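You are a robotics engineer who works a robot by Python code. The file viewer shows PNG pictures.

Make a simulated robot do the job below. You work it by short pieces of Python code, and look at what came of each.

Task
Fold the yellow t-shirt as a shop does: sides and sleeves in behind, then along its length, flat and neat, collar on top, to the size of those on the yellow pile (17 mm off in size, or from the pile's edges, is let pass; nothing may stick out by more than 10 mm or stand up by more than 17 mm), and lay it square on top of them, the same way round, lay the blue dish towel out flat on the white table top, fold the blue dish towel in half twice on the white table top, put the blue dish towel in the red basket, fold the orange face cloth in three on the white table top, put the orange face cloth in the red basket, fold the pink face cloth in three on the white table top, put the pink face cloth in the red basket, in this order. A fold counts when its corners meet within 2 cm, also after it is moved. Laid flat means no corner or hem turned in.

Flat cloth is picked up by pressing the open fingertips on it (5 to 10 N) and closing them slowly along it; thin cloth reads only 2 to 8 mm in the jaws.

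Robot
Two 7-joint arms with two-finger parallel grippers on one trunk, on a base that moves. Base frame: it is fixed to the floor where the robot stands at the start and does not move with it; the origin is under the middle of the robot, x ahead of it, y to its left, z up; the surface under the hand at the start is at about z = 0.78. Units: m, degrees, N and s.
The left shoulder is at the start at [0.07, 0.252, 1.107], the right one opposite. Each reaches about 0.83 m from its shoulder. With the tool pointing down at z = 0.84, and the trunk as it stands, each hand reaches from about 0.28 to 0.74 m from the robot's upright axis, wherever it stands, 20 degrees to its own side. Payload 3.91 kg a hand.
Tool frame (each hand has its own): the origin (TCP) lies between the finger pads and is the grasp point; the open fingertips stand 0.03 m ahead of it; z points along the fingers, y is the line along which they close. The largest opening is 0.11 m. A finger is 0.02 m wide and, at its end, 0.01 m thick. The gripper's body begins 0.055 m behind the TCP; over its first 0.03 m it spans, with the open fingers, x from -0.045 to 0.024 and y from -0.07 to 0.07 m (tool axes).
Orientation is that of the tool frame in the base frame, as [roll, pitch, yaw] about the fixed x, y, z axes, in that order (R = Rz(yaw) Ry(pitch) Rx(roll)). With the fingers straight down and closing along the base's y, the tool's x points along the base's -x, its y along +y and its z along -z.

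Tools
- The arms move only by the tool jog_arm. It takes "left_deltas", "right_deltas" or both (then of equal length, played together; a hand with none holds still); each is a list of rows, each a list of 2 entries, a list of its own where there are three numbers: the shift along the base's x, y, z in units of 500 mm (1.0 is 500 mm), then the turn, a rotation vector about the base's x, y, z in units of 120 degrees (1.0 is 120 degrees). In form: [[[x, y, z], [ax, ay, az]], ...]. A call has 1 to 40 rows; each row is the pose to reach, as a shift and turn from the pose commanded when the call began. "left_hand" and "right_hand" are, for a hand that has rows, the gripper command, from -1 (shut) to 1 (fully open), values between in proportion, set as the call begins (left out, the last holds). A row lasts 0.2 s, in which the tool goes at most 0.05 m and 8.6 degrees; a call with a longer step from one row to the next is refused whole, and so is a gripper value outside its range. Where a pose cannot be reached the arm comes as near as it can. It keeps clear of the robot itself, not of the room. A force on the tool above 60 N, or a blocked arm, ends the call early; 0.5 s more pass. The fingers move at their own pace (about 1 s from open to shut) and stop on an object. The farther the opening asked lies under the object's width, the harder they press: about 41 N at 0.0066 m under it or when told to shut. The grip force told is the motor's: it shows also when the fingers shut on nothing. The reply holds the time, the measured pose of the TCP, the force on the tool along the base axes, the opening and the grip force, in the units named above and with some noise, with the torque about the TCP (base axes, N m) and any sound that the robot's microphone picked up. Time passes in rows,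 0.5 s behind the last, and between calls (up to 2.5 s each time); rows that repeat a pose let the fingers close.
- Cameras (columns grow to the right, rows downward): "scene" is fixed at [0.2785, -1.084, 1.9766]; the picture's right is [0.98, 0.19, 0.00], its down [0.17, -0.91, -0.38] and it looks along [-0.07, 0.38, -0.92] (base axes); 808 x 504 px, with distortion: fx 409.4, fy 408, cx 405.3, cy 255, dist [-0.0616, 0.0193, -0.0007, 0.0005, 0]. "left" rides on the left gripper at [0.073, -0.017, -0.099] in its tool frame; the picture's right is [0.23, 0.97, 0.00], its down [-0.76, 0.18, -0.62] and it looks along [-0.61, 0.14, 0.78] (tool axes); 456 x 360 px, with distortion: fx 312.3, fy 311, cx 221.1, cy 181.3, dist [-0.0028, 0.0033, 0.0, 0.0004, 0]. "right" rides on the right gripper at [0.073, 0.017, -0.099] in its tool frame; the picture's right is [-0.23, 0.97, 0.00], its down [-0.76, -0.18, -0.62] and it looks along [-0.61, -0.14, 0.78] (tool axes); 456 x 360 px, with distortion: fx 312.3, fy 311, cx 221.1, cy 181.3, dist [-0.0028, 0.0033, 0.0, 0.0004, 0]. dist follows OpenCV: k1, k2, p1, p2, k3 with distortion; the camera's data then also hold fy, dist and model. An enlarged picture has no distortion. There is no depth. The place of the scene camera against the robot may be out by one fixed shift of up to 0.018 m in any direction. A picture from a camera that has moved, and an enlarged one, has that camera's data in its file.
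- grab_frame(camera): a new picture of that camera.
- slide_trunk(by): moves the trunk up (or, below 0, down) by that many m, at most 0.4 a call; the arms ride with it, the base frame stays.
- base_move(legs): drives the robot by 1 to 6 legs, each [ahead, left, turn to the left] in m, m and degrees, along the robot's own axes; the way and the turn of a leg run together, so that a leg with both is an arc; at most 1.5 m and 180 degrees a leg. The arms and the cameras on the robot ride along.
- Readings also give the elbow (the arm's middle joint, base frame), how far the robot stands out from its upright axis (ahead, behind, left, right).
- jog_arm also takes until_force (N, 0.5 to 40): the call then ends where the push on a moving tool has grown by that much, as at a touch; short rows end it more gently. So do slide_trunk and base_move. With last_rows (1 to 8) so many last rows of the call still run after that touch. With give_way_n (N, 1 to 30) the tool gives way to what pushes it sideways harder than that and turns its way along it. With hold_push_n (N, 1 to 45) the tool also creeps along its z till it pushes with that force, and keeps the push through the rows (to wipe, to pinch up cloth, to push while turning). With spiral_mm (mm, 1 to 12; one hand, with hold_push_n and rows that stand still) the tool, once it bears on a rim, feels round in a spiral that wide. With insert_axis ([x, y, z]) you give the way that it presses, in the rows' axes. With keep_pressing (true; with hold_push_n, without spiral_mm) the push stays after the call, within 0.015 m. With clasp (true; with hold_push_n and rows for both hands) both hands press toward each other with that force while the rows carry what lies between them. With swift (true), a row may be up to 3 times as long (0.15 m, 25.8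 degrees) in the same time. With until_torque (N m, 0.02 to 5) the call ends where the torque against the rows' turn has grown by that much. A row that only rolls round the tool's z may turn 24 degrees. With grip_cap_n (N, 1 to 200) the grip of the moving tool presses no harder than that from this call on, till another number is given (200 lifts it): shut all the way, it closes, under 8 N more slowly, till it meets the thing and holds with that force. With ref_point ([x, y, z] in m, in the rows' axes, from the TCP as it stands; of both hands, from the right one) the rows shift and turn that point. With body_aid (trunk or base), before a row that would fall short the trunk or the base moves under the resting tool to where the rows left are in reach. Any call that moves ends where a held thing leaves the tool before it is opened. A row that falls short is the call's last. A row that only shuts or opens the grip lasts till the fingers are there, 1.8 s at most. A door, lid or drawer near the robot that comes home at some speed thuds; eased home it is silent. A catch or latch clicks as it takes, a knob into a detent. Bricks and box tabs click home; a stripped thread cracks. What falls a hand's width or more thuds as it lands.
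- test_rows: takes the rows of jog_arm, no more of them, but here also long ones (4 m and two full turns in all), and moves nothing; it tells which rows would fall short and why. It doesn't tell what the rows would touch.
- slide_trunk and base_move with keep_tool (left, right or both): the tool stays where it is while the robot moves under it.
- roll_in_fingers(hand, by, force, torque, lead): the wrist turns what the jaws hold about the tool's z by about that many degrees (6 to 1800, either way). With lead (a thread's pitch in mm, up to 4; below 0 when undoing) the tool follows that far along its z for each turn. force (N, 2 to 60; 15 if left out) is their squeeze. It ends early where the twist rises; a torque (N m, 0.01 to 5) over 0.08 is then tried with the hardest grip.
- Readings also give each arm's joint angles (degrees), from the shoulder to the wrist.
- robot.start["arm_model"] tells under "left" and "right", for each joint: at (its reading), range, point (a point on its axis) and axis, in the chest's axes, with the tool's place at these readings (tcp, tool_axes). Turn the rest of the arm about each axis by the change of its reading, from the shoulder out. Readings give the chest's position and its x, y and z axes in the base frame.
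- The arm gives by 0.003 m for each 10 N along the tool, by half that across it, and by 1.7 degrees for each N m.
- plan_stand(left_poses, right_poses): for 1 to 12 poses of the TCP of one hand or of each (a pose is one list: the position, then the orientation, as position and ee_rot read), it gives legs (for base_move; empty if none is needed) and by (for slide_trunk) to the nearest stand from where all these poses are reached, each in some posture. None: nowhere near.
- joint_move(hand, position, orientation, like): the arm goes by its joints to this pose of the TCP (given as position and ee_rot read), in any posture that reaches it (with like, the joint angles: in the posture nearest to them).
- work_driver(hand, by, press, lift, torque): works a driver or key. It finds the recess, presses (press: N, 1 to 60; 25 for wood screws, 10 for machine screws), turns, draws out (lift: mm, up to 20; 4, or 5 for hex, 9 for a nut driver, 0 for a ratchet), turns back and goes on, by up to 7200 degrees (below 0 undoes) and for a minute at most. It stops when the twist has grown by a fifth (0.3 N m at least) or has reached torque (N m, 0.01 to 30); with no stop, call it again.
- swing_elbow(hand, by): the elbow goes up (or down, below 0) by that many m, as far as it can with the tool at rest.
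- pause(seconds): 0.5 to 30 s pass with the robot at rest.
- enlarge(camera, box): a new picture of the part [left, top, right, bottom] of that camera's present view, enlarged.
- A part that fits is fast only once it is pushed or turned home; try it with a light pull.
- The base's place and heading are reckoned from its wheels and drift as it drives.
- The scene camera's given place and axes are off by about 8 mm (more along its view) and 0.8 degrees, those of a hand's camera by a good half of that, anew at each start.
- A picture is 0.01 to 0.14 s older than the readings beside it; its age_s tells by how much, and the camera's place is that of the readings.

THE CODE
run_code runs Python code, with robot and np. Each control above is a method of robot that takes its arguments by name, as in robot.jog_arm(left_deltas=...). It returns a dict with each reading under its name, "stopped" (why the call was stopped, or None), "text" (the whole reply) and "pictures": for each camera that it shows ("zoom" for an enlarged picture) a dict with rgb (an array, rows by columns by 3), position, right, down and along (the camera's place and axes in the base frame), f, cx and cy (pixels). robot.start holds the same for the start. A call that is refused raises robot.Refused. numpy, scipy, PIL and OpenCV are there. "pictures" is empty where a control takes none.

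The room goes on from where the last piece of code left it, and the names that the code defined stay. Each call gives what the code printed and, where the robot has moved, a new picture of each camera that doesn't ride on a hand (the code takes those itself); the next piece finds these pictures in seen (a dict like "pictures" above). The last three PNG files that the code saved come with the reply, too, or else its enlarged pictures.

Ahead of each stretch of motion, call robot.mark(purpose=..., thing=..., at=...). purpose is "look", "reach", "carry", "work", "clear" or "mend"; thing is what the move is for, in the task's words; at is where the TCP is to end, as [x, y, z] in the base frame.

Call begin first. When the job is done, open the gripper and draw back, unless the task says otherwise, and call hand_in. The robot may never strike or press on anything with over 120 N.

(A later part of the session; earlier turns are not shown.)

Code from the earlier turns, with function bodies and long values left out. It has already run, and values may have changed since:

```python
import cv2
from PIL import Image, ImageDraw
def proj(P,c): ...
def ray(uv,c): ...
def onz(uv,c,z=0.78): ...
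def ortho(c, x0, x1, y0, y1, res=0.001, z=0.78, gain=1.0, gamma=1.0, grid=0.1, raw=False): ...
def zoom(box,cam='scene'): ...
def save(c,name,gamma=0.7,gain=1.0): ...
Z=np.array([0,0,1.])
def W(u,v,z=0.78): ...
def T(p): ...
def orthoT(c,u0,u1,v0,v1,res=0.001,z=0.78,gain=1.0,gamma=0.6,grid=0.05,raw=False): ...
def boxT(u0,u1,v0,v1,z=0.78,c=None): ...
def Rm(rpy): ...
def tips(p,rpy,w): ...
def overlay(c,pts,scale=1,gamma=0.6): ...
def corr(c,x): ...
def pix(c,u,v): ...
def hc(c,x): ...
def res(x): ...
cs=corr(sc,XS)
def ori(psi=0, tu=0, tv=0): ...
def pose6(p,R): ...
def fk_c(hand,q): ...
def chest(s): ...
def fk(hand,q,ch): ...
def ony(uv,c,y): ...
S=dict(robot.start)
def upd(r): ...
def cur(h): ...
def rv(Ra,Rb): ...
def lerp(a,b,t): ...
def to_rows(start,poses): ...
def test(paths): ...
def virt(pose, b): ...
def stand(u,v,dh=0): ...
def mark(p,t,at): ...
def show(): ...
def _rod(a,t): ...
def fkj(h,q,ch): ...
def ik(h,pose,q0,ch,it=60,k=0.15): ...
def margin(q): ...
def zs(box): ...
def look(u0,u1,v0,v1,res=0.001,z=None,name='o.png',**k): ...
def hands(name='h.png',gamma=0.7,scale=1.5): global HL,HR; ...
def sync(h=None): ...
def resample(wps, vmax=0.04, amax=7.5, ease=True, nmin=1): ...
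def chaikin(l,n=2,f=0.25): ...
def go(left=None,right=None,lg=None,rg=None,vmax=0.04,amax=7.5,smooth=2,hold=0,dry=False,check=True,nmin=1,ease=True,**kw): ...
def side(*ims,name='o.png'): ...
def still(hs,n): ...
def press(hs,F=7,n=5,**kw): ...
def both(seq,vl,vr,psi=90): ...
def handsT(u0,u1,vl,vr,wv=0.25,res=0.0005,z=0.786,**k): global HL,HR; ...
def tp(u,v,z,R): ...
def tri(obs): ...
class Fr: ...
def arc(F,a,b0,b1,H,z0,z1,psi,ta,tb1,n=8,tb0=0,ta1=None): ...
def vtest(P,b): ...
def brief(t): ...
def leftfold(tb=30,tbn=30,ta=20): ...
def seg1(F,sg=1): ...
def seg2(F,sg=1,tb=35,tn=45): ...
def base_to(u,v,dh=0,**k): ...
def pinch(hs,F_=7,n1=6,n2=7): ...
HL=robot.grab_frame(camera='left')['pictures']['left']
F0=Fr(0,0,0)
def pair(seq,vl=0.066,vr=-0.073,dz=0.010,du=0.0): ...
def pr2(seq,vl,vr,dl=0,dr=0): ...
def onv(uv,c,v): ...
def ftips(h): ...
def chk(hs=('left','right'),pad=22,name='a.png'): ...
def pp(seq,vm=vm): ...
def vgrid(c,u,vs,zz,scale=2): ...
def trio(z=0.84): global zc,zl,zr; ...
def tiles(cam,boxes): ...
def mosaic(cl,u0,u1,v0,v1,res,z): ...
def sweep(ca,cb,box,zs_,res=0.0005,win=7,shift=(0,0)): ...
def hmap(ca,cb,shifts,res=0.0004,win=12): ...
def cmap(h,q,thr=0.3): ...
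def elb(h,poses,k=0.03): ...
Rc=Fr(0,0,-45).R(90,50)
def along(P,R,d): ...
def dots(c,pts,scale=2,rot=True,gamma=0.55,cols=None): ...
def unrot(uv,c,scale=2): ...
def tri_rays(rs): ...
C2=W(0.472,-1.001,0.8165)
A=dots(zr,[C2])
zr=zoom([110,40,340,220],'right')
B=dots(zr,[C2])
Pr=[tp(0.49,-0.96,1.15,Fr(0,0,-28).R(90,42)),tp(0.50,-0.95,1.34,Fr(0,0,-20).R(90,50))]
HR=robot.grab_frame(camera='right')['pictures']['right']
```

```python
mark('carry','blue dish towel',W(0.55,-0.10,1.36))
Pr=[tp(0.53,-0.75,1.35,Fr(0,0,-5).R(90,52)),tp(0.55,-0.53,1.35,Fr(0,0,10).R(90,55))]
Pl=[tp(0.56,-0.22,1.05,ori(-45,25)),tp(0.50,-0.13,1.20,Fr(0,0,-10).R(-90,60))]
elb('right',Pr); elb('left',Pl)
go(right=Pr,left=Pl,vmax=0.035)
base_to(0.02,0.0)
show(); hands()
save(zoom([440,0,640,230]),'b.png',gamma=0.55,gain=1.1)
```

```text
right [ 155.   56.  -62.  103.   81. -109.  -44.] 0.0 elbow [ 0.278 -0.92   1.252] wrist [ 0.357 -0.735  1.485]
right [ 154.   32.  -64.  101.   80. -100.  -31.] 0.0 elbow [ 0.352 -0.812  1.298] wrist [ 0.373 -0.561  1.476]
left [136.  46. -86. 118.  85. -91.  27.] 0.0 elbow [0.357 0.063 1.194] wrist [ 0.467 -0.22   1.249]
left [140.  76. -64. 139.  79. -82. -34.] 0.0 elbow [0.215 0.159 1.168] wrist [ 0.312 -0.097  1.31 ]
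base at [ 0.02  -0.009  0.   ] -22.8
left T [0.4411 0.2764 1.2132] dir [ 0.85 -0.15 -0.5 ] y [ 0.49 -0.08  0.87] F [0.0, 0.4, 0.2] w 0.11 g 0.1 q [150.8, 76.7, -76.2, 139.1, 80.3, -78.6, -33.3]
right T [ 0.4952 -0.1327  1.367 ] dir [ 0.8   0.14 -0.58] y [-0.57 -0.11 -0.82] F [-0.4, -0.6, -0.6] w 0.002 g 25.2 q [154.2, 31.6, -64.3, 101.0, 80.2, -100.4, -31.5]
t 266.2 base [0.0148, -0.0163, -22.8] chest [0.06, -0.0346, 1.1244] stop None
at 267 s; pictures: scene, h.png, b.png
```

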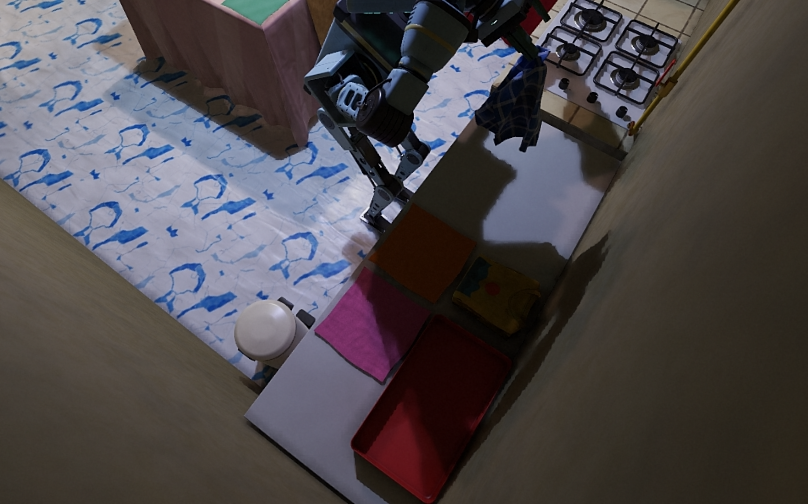

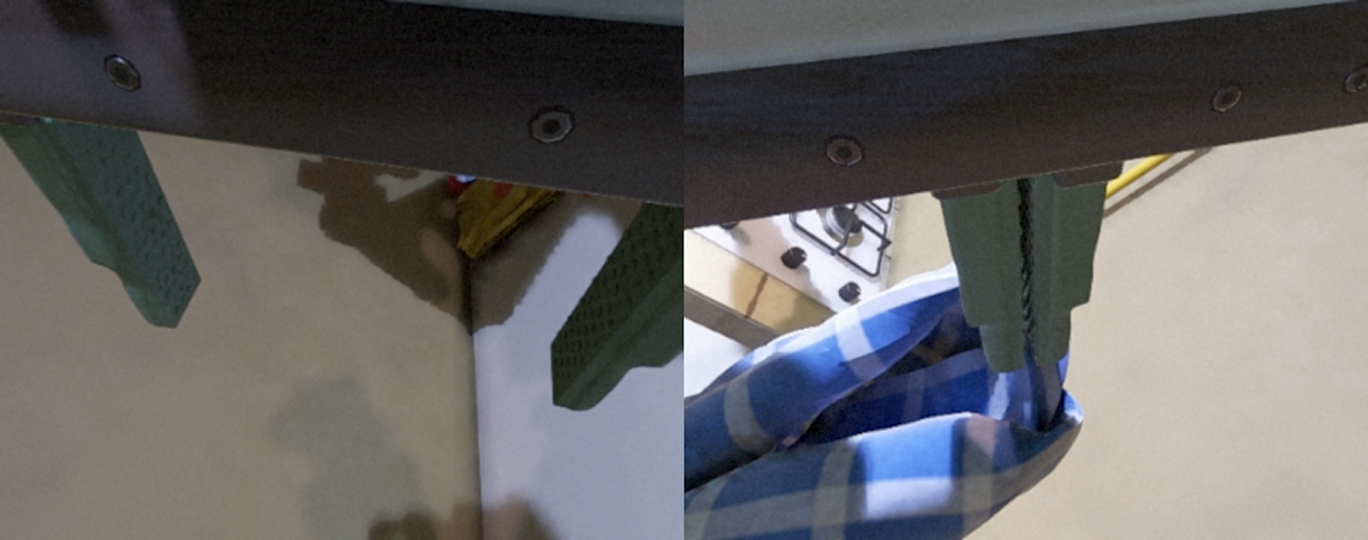

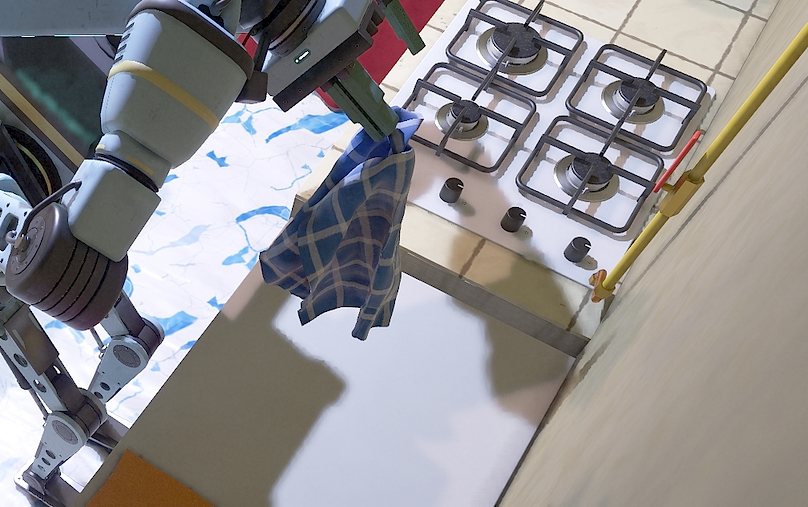

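```python
mark('reach','blue dish towel',W(0.50,0.05,1.20))
Pl=[tp(0.42,0.12,1.23,Fr(0,0,-45).R(-90,72))]
elb('left',Pl); go(left=Pl,vmax=0.035)
hands()
save(zoom([465,35,575,160]),'b.png',gamma=0.5,gain=1.2)
save(zoom([505,35,560,85]),'c.png',gamma=0.5,gain=1.2)
```

```text
left [137.  69. -62. 143.  85. -53. -44.] 0.0 elbow [0.216 0.545 1.174] wrist [0.272 0.268 1.298]
at 269 s; pictures: scene, h.png, b.png, c.png
```

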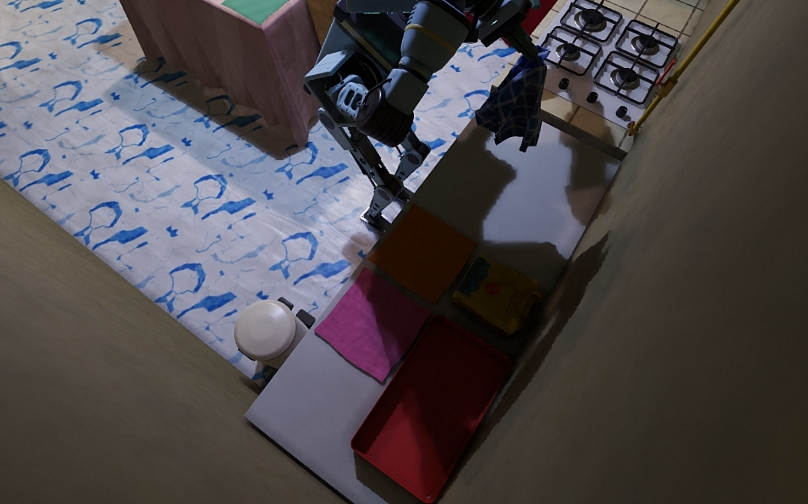

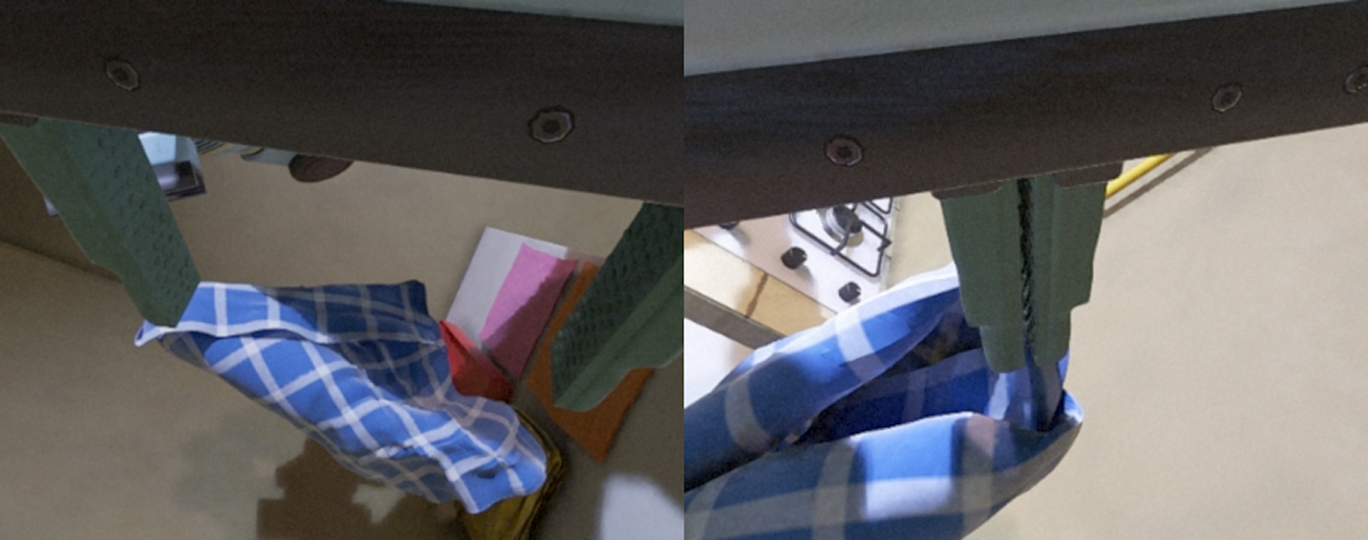

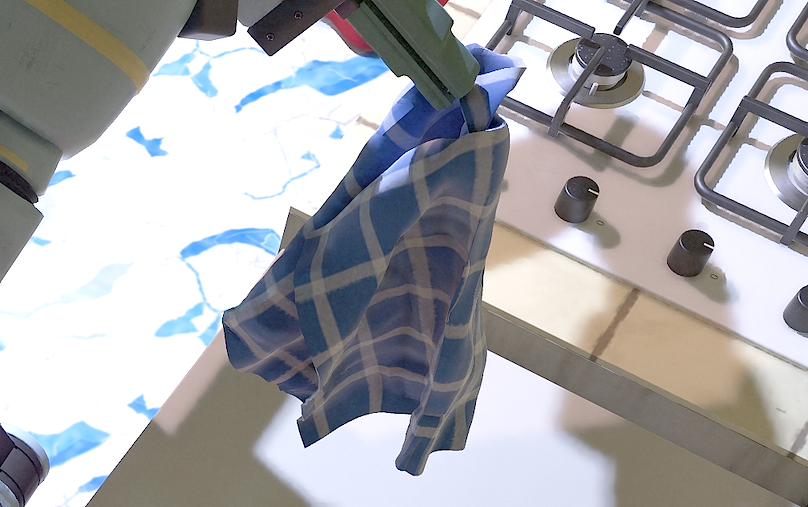

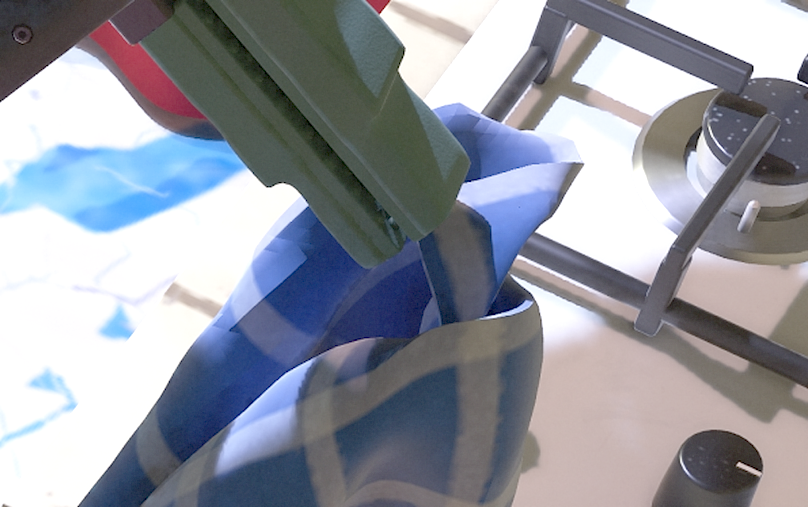

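```python
import inspect
print([m for m in dir(Fr) if not m.startswith('_')])
show()
hands()
```

```text
['R', 'ab', 'tip', 'uv']
left T [0.3996 0.1394 1.2391] dir [ 0.67 -0.67 -0.31] y [ 0.21 -0.22  0.95] F [0.1, 0.7, 0.6] w 0.11 g 0.0 q [146.7, 70.3, -72.2, 142.8, 85.9, -49.3, -43.2]
right T [ 0.4951 -0.1326  1.367 ] dir [ 0.8   0.14 -0.58] y [-0.57 -0.11 -0.82] F [-0.4, -0.5, -0.4] w 0.002 g 25.6 q [154.2, 31.6, -64.3, 101.0, 80.2, -100.4, -31.5]
t 269.1 base [0.0149, -0.0162, -22.8] chest [0.0599, -0.0346, 1.1243] stop None
at 269 s; pictures: h.png
```

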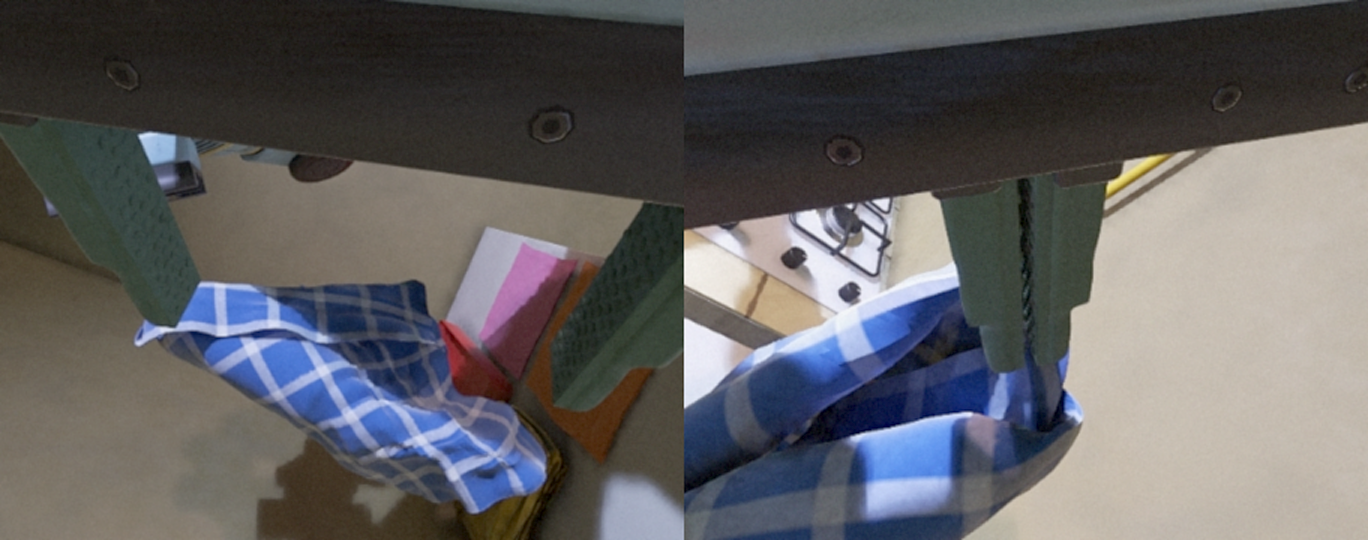

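```python
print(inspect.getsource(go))
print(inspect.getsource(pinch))
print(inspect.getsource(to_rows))
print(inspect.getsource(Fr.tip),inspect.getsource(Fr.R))
uv=proj(np.array([W(0.52,-0.13,1.36),W(0.52,-0.13,1.0)]),cs); print(uv)
c=zs([int(uv[:,0].min()-70),int(max(0,uv[:,1].min()-50)),int(uv[:,0].max()+70),int(uv[:,1].max()+50)]); save(c,'a.png',0.6)
c2=zoom([100,0,400,190],'left'); 
Image.fromarray((np.clip((c2['rgb']/255.)**0.6,0,1)*255).astype(np.uint8)).rotate(90,expand=True).save('b.png')
```

```text
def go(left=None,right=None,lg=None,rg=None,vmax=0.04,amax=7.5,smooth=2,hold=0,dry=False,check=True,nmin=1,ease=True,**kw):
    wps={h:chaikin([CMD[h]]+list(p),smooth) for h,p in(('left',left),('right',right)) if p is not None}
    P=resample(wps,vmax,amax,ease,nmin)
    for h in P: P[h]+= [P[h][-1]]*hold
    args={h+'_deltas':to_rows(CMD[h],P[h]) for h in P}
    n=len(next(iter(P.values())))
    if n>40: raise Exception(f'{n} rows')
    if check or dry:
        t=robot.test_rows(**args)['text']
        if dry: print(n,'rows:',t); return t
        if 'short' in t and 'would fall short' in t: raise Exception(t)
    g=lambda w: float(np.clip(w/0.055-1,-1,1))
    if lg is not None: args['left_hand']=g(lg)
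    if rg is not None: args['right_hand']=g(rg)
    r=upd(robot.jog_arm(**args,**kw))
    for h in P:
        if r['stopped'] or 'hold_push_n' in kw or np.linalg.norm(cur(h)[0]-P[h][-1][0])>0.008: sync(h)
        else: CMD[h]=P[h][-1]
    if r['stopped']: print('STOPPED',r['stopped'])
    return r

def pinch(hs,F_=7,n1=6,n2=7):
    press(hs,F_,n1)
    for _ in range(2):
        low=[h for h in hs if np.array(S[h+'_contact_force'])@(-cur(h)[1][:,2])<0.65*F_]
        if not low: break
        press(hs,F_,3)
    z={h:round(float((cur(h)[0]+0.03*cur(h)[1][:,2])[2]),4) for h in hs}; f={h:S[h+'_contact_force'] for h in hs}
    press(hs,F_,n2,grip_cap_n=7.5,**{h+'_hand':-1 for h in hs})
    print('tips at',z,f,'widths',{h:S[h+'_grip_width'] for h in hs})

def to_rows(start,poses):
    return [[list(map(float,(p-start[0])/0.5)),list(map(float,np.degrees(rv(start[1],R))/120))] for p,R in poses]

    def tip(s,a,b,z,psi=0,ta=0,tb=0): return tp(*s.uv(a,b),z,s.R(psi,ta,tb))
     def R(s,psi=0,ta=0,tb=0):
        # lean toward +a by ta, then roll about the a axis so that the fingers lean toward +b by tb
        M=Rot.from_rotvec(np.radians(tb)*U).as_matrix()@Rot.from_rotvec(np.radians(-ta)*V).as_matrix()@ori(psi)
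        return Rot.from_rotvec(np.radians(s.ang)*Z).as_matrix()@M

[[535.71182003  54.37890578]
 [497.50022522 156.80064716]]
at 269 s; pictures: a.png, b.png
```

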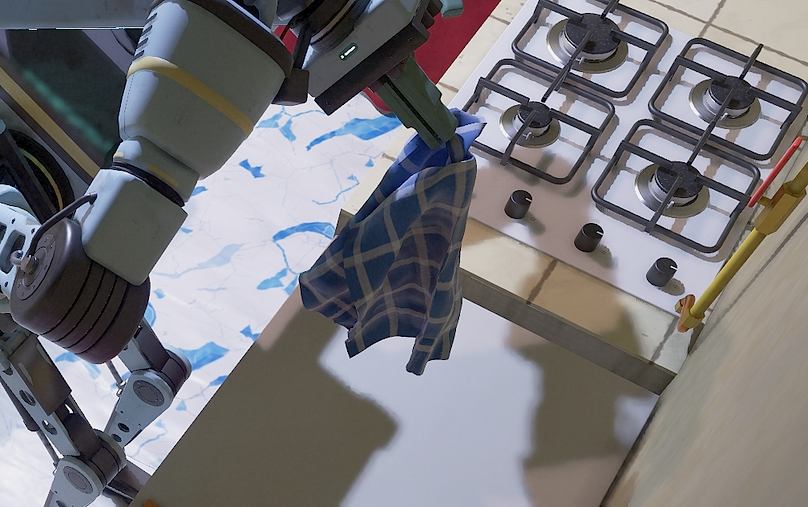

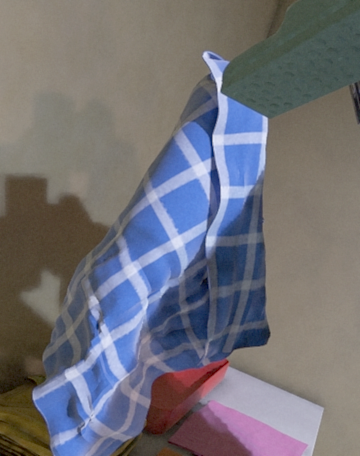

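```python
c=zs([505,35,570,95]); save(c,'a.png',0.55)
c2=zoom([130,20,456,250],'right'); 
Image.fromarray((np.clip((c2['rgb']/255.)**0.6,0,1)*255).astype(np.uint8)).rotate(180).save('b.png')
c3=zs([470,40,560,150]); save(c3,'c.png',0.5)
```

```text
at 269 s; pictures: a.png, b.png, c.png
```

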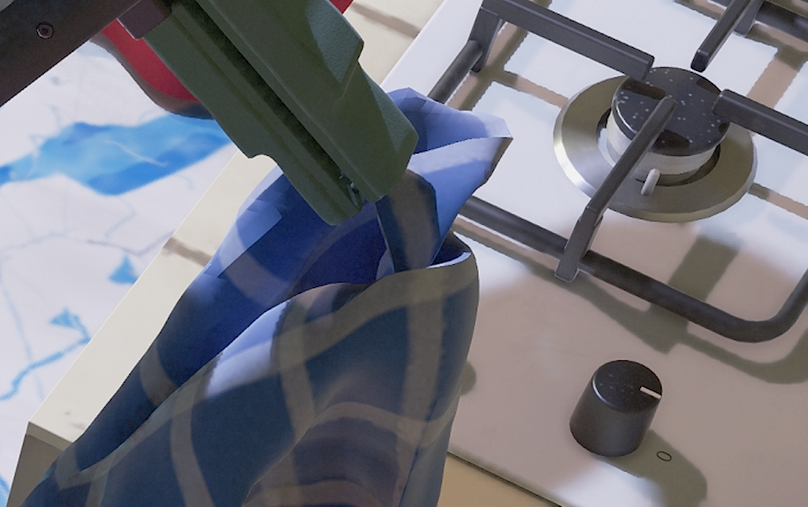

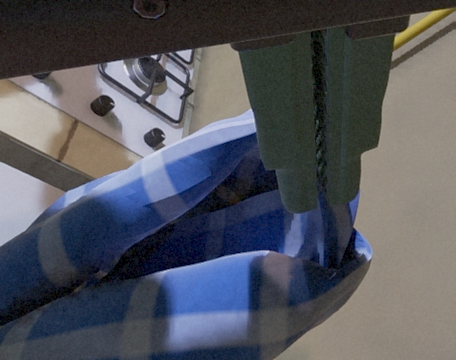

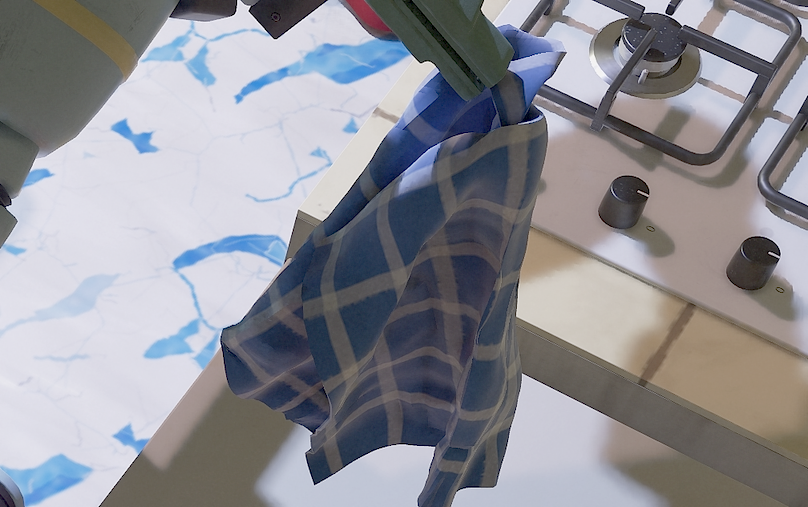

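```python
cL1=zoom([70,10,260,200],'left'); cL2=zoom([190,20,380,210],'left')
def rimg(c,g=0.55,rot=90,sc_=2):
    I=Image.fromarray((np.clip((c['rgb']/255.)**g,0,1)*255).astype(np.uint8)); I=I.resize((I.width*sc_,I.height*sc_),Image.BICUBIC); return I.rotate(rot,expand=True)
rimg(cL1).save('a.png'); rimg(cL2).save('b.png')
cS=zs([480,90,545,160]); save(cS,'c.png',0.45)
print(cL1['rgb'].shape,cS['rgb'].shape, T(HL['position']), T(cs['position']))
```

```text
(360, 456, 3) (507, 808, 3) [0.38071131 0.26124438 1.2535    ] [ 0.68008826 -0.87402966  1.9721218 ]
at 269 s; pictures: a.png, b.png, c.png
```

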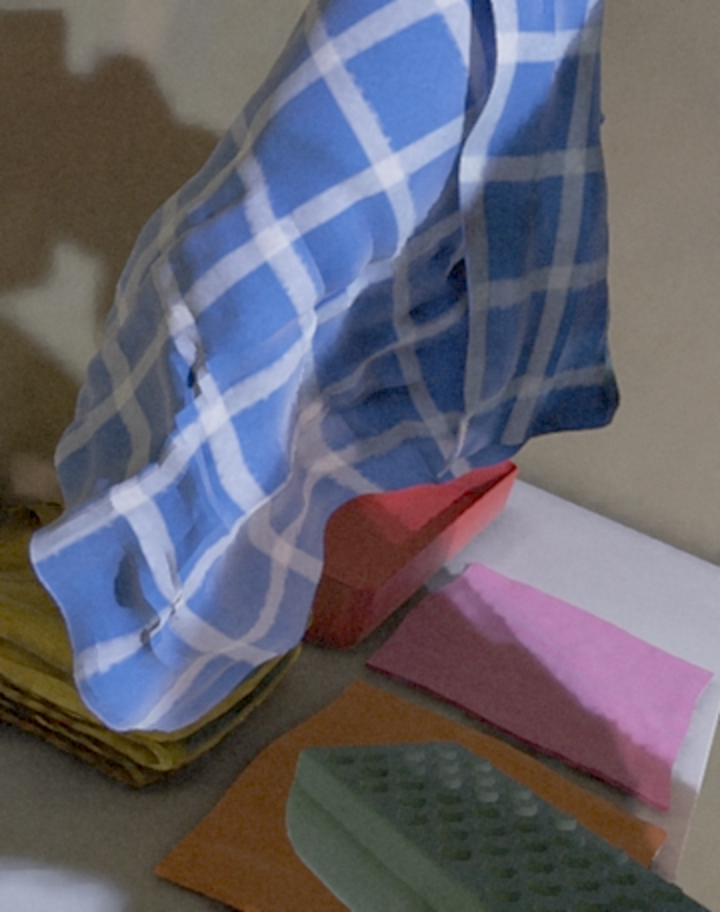

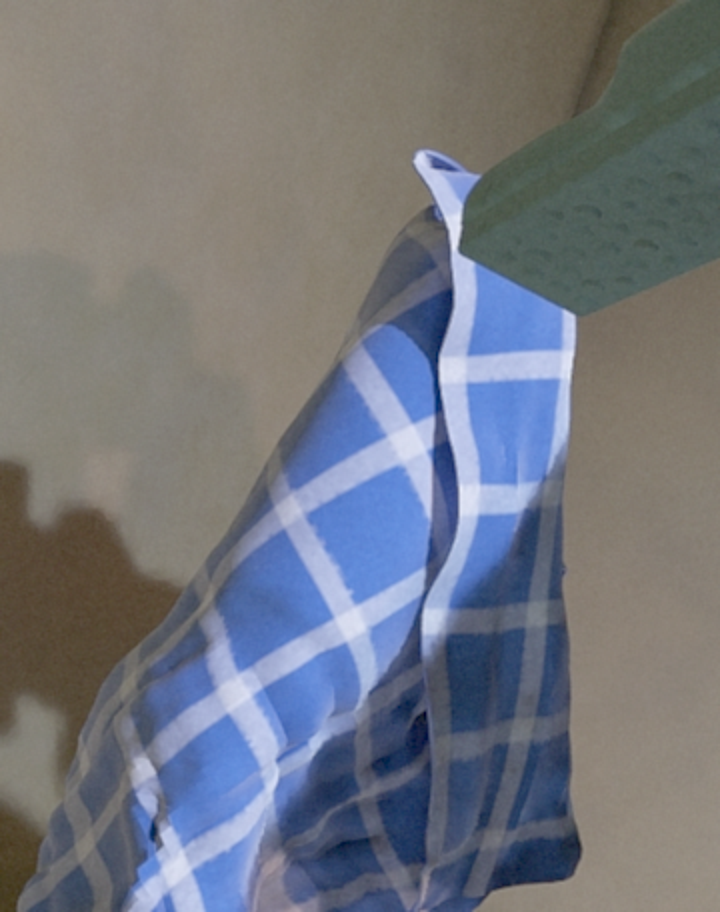

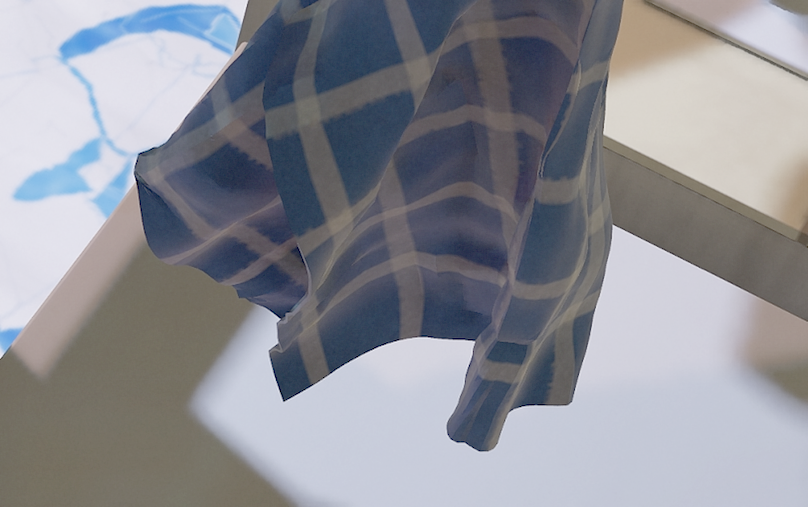

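```python
Lp={'L1':(460,470),'L2':(610,420),'L3':(35,545),'L4':(120,730),'L5':(57,465),'L6':(300,645),'L7':(330,515)}
Sp={'S1':(137,155),'S2':(160,262),'S3':(284,400),'S4':(450,435),'S5':(490,450),'S6':(572,403),'S7':(275,315),'S8':(430,337)}
def lr(p,c): return (np.asarray(c['position']),ray(((911-p[1])/2,p[0]/2),c))
for a,p in Lp.items():
    for b,q in Sp.items():
        P,e=tri_rays([lr(p,cL1),(np.asarray(cS['position']),ray(q,cS))])
        if e[0]<0.008: print(a,b,P,e)
```

```text
L2 S1 [ 0.4248 -0.1471  1.1449] [0.0012, 0.0012]
L3 S5 [ 0.5852 -0.0993  1.0383] [0.003, 0.003]
L5 S5 [ 0.591  -0.1146  1.0598] [0.0072, 0.0072]
L5 S6 [ 0.5956 -0.0947  1.0707] [0.0073, 0.0073]
L6 S3 [ 0.499  -0.1228  1.0322] [0.0037, 0.0037]
L6 S7 [ 0.4849 -0.0985  1.047 ] [0.0028, 0.0028]
L7 S3 [ 0.5096 -0.1507  1.0685] [0.0002, 0.0002]
L7 S7 [ 0.4953 -0.1255  1.0804] [0.0062, 0.0062]
at 269 s; pictures: none, as the robot has not moved
```

```python
for k in ('L1','L4','L6','L7'):
    o_,d=lr(Lp[k],cL1); d=d/np.linalg.norm(d); print(k,[T(o_+d*s).round(3).tolist() for s in (0.36,0.39,0.42,0.45)])
for psi in (0,180,-179):
    for yaw in (-50,-70):
        R=Fr(0,0,yaw).R(psi,78)
        P=W(0.56,-0.085,1.07)
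        ps=[along(P,R,-0.11),along(P,R,0.0),along(P+np.array([0,0,-0.14]),R,0)]
        print(psi,yaw); elb('left',ps)
print(robot.start['arm_model']['left'])
```

```text
L1 [[0.452, -0.071, 1.134], [0.458, -0.098, 1.124], [0.464, -0.126, 1.114], [0.47, -0.154, 1.104]]
L4 [[0.5, -0.013, 1.053], [0.51, -0.036, 1.037], [0.52, -0.059, 1.02], [0.53, -0.082, 1.003]]
L6 [[0.471, -0.041, 1.08], [0.478, -0.066, 1.065], [0.486, -0.091, 1.051], [0.493, -0.116, 1.036]]
L7 [[0.48, -0.055, 1.112], [0.488, -0.081, 1.1], [0.496, -0.107, 1.088], [0.504, -0.133, 1.076]]
0 -50
left [106.  46. -71. 139.  31. -49.  60.] 0.0 elbow [0.333 0.462 1.067] wrist [0.353 0.162 1.139]
left [104.  28. -74. 120.  26. -46.  56.] 0.0 elbow [0.383 0.377 1.043] wrist [0.422 0.08  1.116]
left [ 84.  28. -76. 114.   5. -36.  57.] 0.0 elbow [0.341 0.376 0.946] wrist [0.422 0.08  0.976]
0 -70
left [112.  52. -78. 121.  95. -20.  -5.] 0.0 elbow [0.31  0.49  1.096] wrist [0.45  0.218 1.139]
left [111.  34. -81. 109.  72. -19.  14.] 0.0 elbow [0.377 0.404 1.082] wrist [0.486 0.117 1.116]
left [ 98.  32. -88. 104.  59.  -7.  12.] 0.0 elbow [0.363 0.398 1.011] wrist [0.486 0.117 0.976]
180 -50
left [ 126.   48.  -93.  139.   21.  -42. -100.] 0.0 elbow [0.329 0.47  1.147] wrist [0.353 0.162 1.139]
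left [ 120.   30.  -92.  120.   18.  -40. -102.] 0.0 elbow [0.387 0.386 1.123] wrist [0.422 0.08  1.116]
left [ 99.  29. -93. 114.  -7. -36. -99.] 0.0 elbow [0.37  0.382 1.01 ] wrist [0.422 0.08  0.976]
180 -70
left [ 145.   50. -117.  121.   39.    4. -119.] 0.0 elbow [0.302 0.48  1.207] wrist [0.45  0.218 1.139]
left [ 130.   33. -103.  109.   35.   -5. -117.] 0.0 elbow [0.375 0.401 1.165] wrist [0.486 0.117 1.116]
left [ 104.   32.  -96.  104.   13.   -4. -118.] 0.0 elbow [0.372 0.397 1.038] wrist [0.486 0.117 0.976]
-179 -50
left [ 126.   48.  -93.  139.   21.  -42. -100.] 0.0 elbow [0.329 0.47  1.146] wrist [0.353 0.162 1.139]
left [ 120.   30.  -92.  120.   18.  -40. -101.] 0.0 elbow [0.387 0.387 1.123] wrist [0.422 0.08  1.116]
left [ 99.  30. -93. 114.  -6. -36. -99.] 0.0 elbow [0.37  0.382 1.009] wrist [0.422 0.08  0.976]
-179 -70
left [ 145.   50. -117.  121.   40.    4. -119.] 0.0 elbow [0.302 0.48  1.208] wrist [0.45  0.218 1.139]
left [ 130.   33. -103.  109.   35.   -5. -117.] 0.0 elbow [0.375 0.401 1.164] wrist [0.486 0.117 1.116]
left [ 104.   32.  -96.  104.   14.   -4. -118.] 0.0 elbow [0.372 0.397 1.038] wrist [0.486 0.117 0.976]
{'at': [135.53, 10.04, -87.33, 83.3, 105.4, -97.11, 74.41], 'range': [[-66.0, 170.0], [-23.0, 147.0], [-147.0, 147.0], [2.0, 144.0], [-164.0, 164.0], [-115.0, 115.0], [-172.0, 172.0]], 'point': [[0.02, 0.182, 0.0], [0.02, 0.252, 0.0], [0.0889, 0.2694, 0.0702], [0.2522, 0.2805, 0.2386], [0.289, 0.1951, 0.2824], [0.3243, -0.0047, 0.3321], [0.3511, -0.0048, 0.2841]], 'axis': [[0.0, -1.0, 0.0], [-0.7137, 0.0, 0.7005], [-0.6897, -0.1744, -0.7027], [0.7186, -0.0459, -0.6939], [-0.1687, 0.9565, -0.2379], [-0.8413, -0.2655, -0.4709], [-0.4888, 0.0015, 0.8724]], 'slides': [False, False, False, False, False, False, False], 'tcp': [0.4171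, -0.005, 0.1663], 'tool_axes': [[-0.8724, 0.0035, -0.4888], [0.0038, 1.0, 0.0004], [0.4888, -0.0015, -0.8724]]}
at 269 s; pictures: none, as the robot has not moved
```

```python
Rl=Fr(0,0,-55).R(0,85)
Pg=W(0.53,-0.06,1.04)
mark('reach','blue dish towel',along(Pg,Rl,0)[0])
go(left=[along(Pg,Rl,-0.11)],vmax=0.04,amax=8)
show()
HL0=HL
hands()
```

```text
Traceback (most recent call last):
  File "code98", line 4, in <module>
    go(left=[along(Pg,Rl,-0.11)],vmax=0.04,amax=8)
    ~~^^^^^^^^^^^^^^^^^^^^^^^^^^^^^^^^^^^^^^^^^^^^
  File "code13", line 37, in go
    if 'short' in t and 'would fall short' in t: raise Exception(t)
                                                 ^^^^^^^^^^^^^^^^^^
Exception: left hand would fall short: row 3, 4, 5, 6, 7, 8, 9, 10, 11, 12, 13 (row 3: joint 4 at its end (1 is at the shoulder); short by 0.019 m and 7.0 degrees; another posture of the arm reaches the last pose; with body_aid the robot looks for a place from which the rows are in reach)
at 269 s; pictures: scene
```

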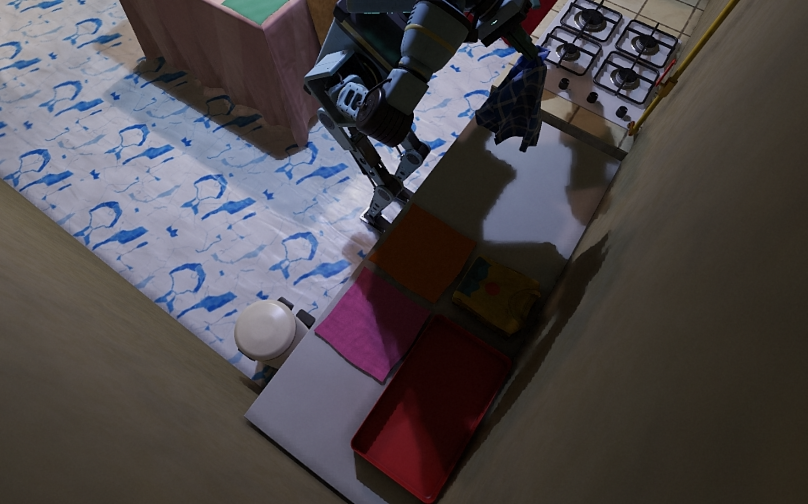

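```python
for yaw in (-62,-70,-78):
    Rl=Fr(0,0,yaw).R(0,82)
    print(yaw); go(left=[along(Pg,Rl,-0.11)],vmax=0.04,amax=8,dry=True)
    go(left=[F0.tip(0,0,0,0)[0:0] or tp(0.49,0.08,1.16,Fr(0,0,yaw).R(-45,78)),along(Pg,Rl,-0.11)],vmax=0.04,amax=8,dry=True)
```

```text
-62
12 rows: every row is in reach
13 rows: every row is in reach
-70
12 rows: every row is in reach
13 rows: every row is in reach
-78
12 rows: every row is in reach
13 rows: every row is in reach
at 269 s; pictures: scene
```

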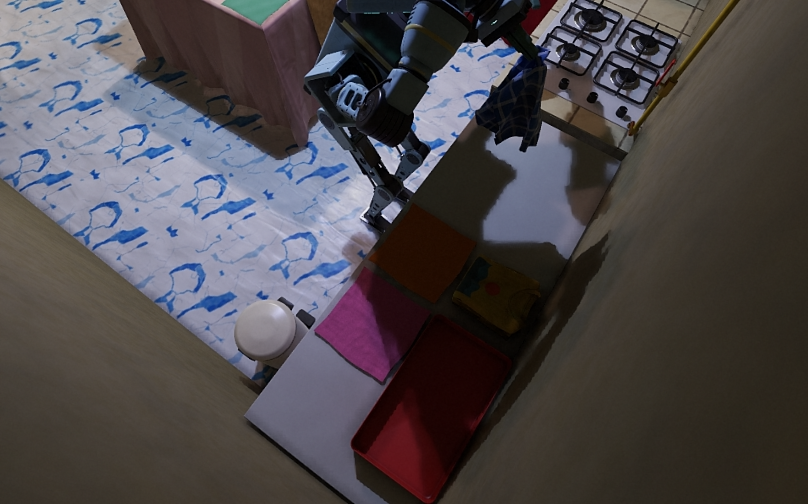

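```python
Rl=Fr(0,0,-65).R(0,82)
mark('reach','blue dish towel',along(Pg,Rl,0)[0])
go(left=[along(Pg,Rl,-0.11)],vmax=0.04,amax=8)
show()
HL0=HL
hands()
rimg(HL,0.55,180,2).save('a.png')
```

```text
left T [0.4712 0.0656 1.06  ] dir [ 0.42 -0.9  -0.14] y [0.91 0.42 0.  ] F [0.1, 0.3, 0.7] w 0.11 g 0.0 q [100.3, 59.9, -74.8, 133.7, 55.7, -15.5, 27.2]
right T [ 0.495  -0.1327  1.3671] dir [ 0.8   0.15 -0.58] y [-0.57 -0.1  -0.82] F [-0.6, -0.3, -0.7] w 0.002 g 25.4 q [154.3, 31.5, -64.3, 100.8, 80.2, -100.5, -31.6]
t 272.1 base [0.0148, -0.0162, -22.8] chest [0.06, -0.0346, 1.1232] stop None
at 272 s; pictures: scene, h.png, a.png
```

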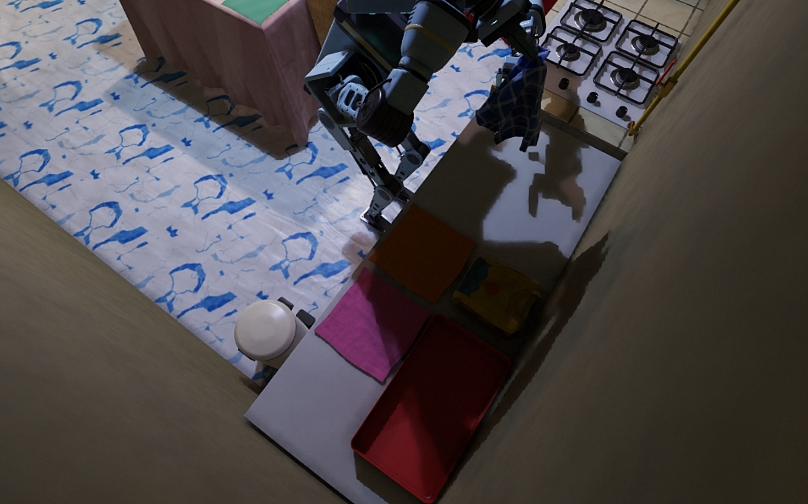

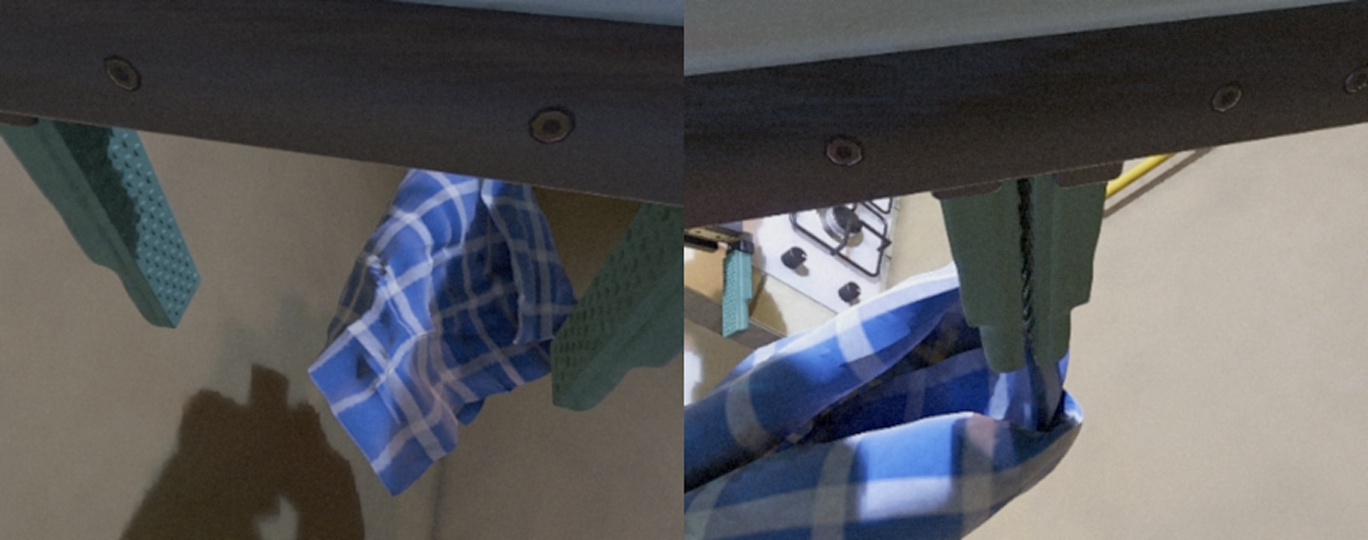

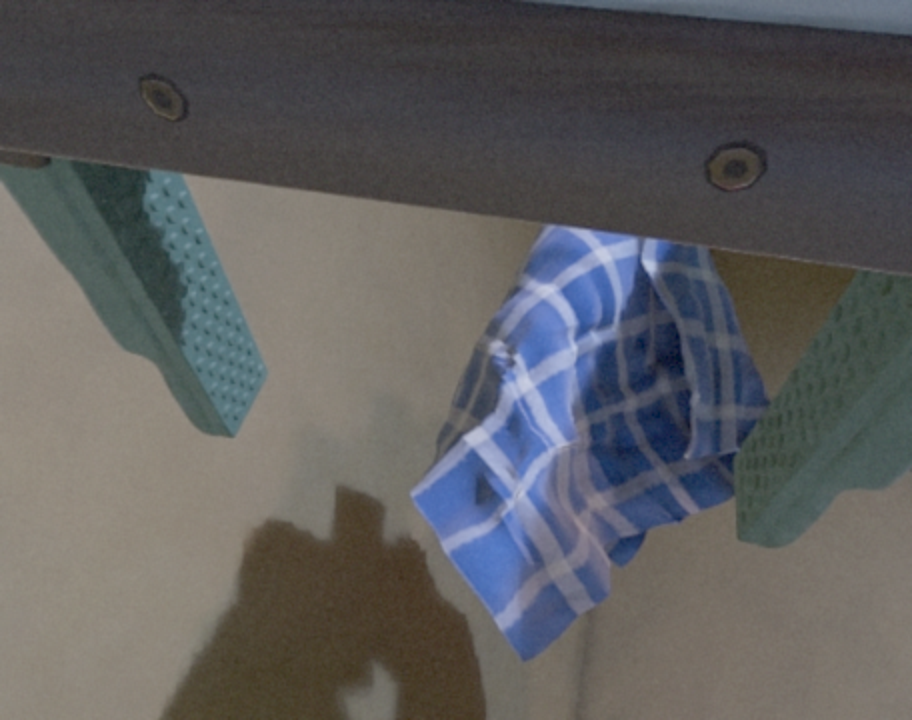

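```python
cL3=zoom([55,15,275,250],'left'); rimg(cL3,0.5,180,2).save('a.png'); print(cL3['rgb'].shape)
cS2=zs([480,90,545,160]); save(cS2,'c.png',0.45)
```

```text
(360, 456, 3)
at 272 s; pictures: a.png, c.png
```

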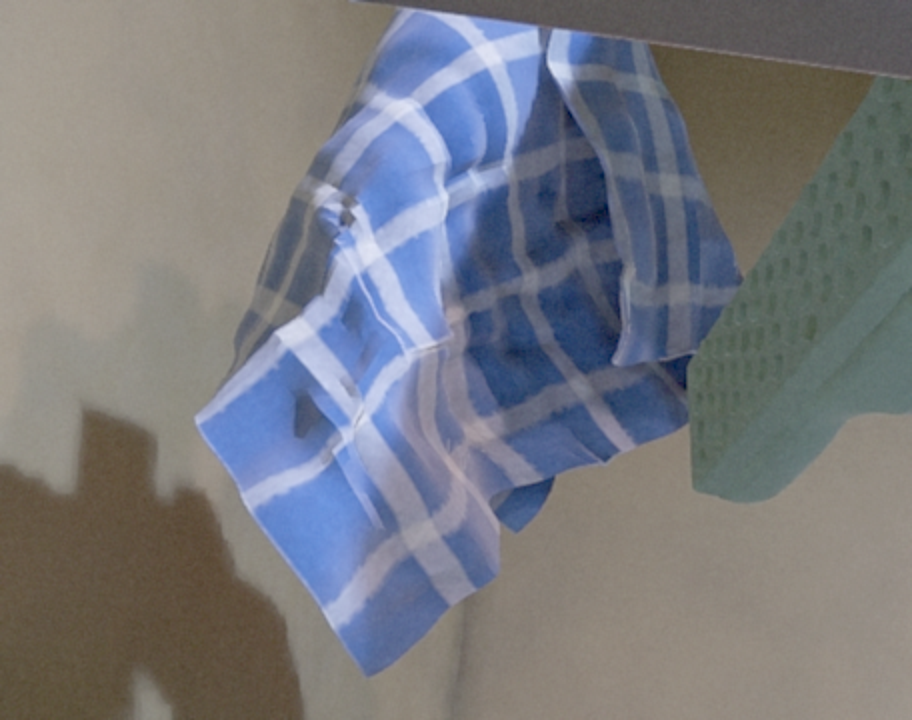

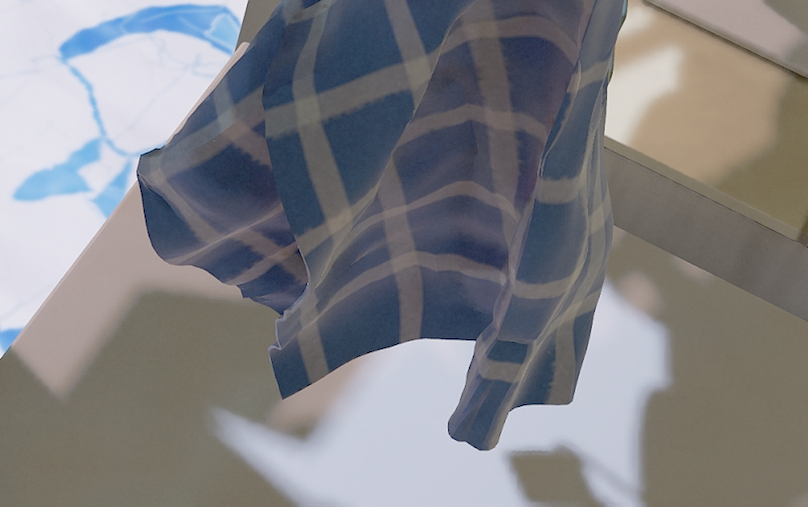

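```python
def lr180(p,c,s=2): return (np.asarray(c['position']),ray(unrot(p,c,s),c))
pts={}
for nm,p,q in (('A',(615,363),(457,475)),('C',(195,420),(35,545)),('L4',(368,675),(110,728)),('L6',(498,575),(300,645)),('A1',(627,298),(470,405)),('A2',(612,172),(470,292)),('A3',(553,66),(468,170)),('a1b',(680,296),(535,385))):
    P,e=tri_rays([lr180(p,cL3),lr(q,cL1)]); pts[nm]=P; print(nm,P,e,proj(W(*P),cS2).round())
for b in ('S3','S4','S5','S6','S1','S2','S7'):
    for p in ((517,532),(368,675),(195,420),(610,460)):
        P,e=tri_rays([lr180(p,cL3),(np.asarray(cS2['position']),ray(Sp[b],cS2))])
        if e[0]<0.006: print(b,p,P,e)
```

```text
A [ 0.4618 -0.1061  1.1188] [0.0019, 0.0019] [261. 176.]
C [ 0.556  -0.0431  1.0719] [0.0001, 0.0001] [523. 265.]
L4 [ 0.5127 -0.0583  1.0222] [0.0094, 0.0094] [375. 322.]
L6 [ 0.4849 -0.0878  1.0527] [0.0002, 0.0002] [298. 289.]
A1 [ 0.4632 -0.1088  1.1416] [0.0014, 0.0014] [275. 140.]
A2 [ 0.4699 -0.0954  1.1793] [0.0042, 0.0042] [333.  49.]
A3 [ 0.485  -0.0854  1.2161] [0.0005, 0.0005] [410. -29.]
a1b [ 0.4498 -0.127   1.1515] [0.0001, 0.0001] [224. 136.]
S3 (517, 532) [ 0.5084 -0.1645  1.0839] [0.0041, 0.0041]
S6 (195, 420) [ 0.6045 -0.1106  1.0952] [0.0008, 0.0008]
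S7 (517, 532) [ 0.4891 -0.1195  1.0717] [0.0017, 0.0017]
at 272 s; pictures: none, as the robot has not moved
```

```python
for nm,p,q in (('b1',(533,283),(402,335)),('b2',(570,390),(428,430)),('b3',(513,172),(405,240)),('b4',(443,200),(308,315)),('b5',(405,112),(268,235))):
    P,e=tri_rays([lr180(p,cL3),lr(q,cL1)]); print(nm,P,e)
Rl=Fr(0,0,-103).R(0,88)
Pa=W(0.458,-0.108,1.136)
print(T(Rl[:,2]).round(2),T(Rl[:,1]).round(2),T(Rl[:,0]).round(2))
go(left=[along(Pa,Rl,-0.07),along(Pa,Rl,0.02)],dry=True,smooth=0)
elb('left',[along(Pa,Rl,-0.07),along(Pa,Rl,0.02)])
```

```text
b1 [ 0.4952 -0.1175  1.1521] [0.0018, 0.0018]
b2 [ 0.4813 -0.131   1.1205] [0.0007, 0.0007]
b3 [ 0.5005 -0.1013  1.1858] [0.0014, 0.0014]
b4 [ 0.5122 -0.0744  1.1581] [0.0015, 0.0015]
b5 [ 0.5233 -0.0568  1.1804] [0.0027, 0.0027]
[-0.22 -0.97 -0.03] [ 0.97 -0.22  0.  ] [ 0.01  0.03 -1.  ]
9 rows: every row is in reach
left [ 144.   36. -118.  103.   31.   45.   69.] 0.0 elbow [0.349 0.417 1.222] wrist [0.523 0.174 1.146]
left [ 136.   26. -106.  103.   28.   32.   72.] 0.0 elbow [0.385 0.367 1.196] wrist [0.503 0.087 1.143]
at 272 s; pictures: scene
```

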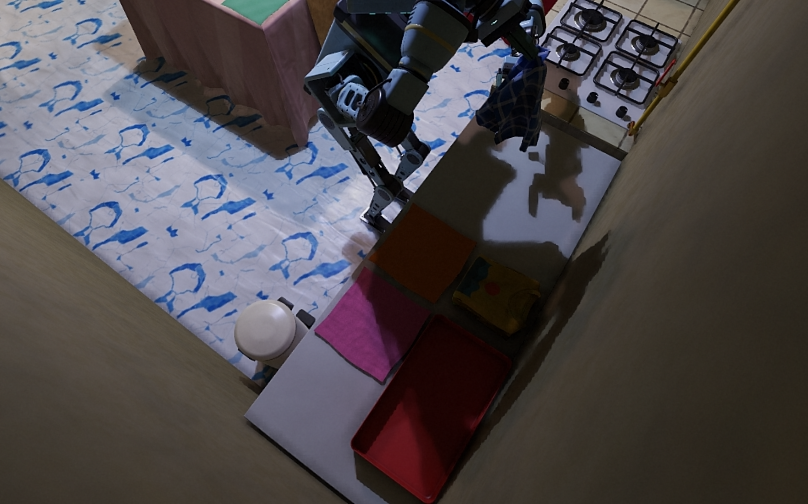

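```python
go(left=[along(Pa,Rl,-0.07),along(Pa,Rl,0.02),tp(0.49,-0.02,1.14,Fr(0,0,-85).R(0,70)),F0.tip(0.52,0.13,1.30,-90,50)],dry=True,smooth=0,vmax=0.045,amax=8.4)
mark('reach','blue dish towel',along(Pa,Rl,0.02)[0])
go(left=[tp(0.487,0.02,1.11,Fr(0,0,-88).R(0,86)),along(Pa,Rl,-0.04)],lg=0.034,vmax=0.03,amax=8)
show()
HL1=robot.grab_frame(camera='left')['pictures']['left']
dots(HL1,[W(*pts['A']),W(*pts['A1']),Pa,Pa+0.02*Rl[:,2]],2,True).save('a.png')
```

```text
21 rows: every row is in reach
left T [ 0.4732 -0.0397  1.1384] dir [-0.22 -0.97 -0.04] y [ 0.97 -0.22  0.  ] F [0.0, 0.6, 0.4] w 0.0335 g 0.1 q [146.0, 30.9, -120.4, 103.8, 39.1, 42.8, 63.0]
right T [ 0.495  -0.1324  1.3671] dir [ 0.8   0.14 -0.58] y [-0.57 -0.11 -0.82] F [-0.3, -0.5, -0.5] w 0.002 g 25.5 q [154.2, 31.6, -64.3, 100.9, 80.2, -100.5, -31.5]
t 274.6 base [0.0148, -0.0162, -22.8] chest [0.06, -0.0344, 1.1241] stop None
at 275 s; pictures: scene, a.png
```

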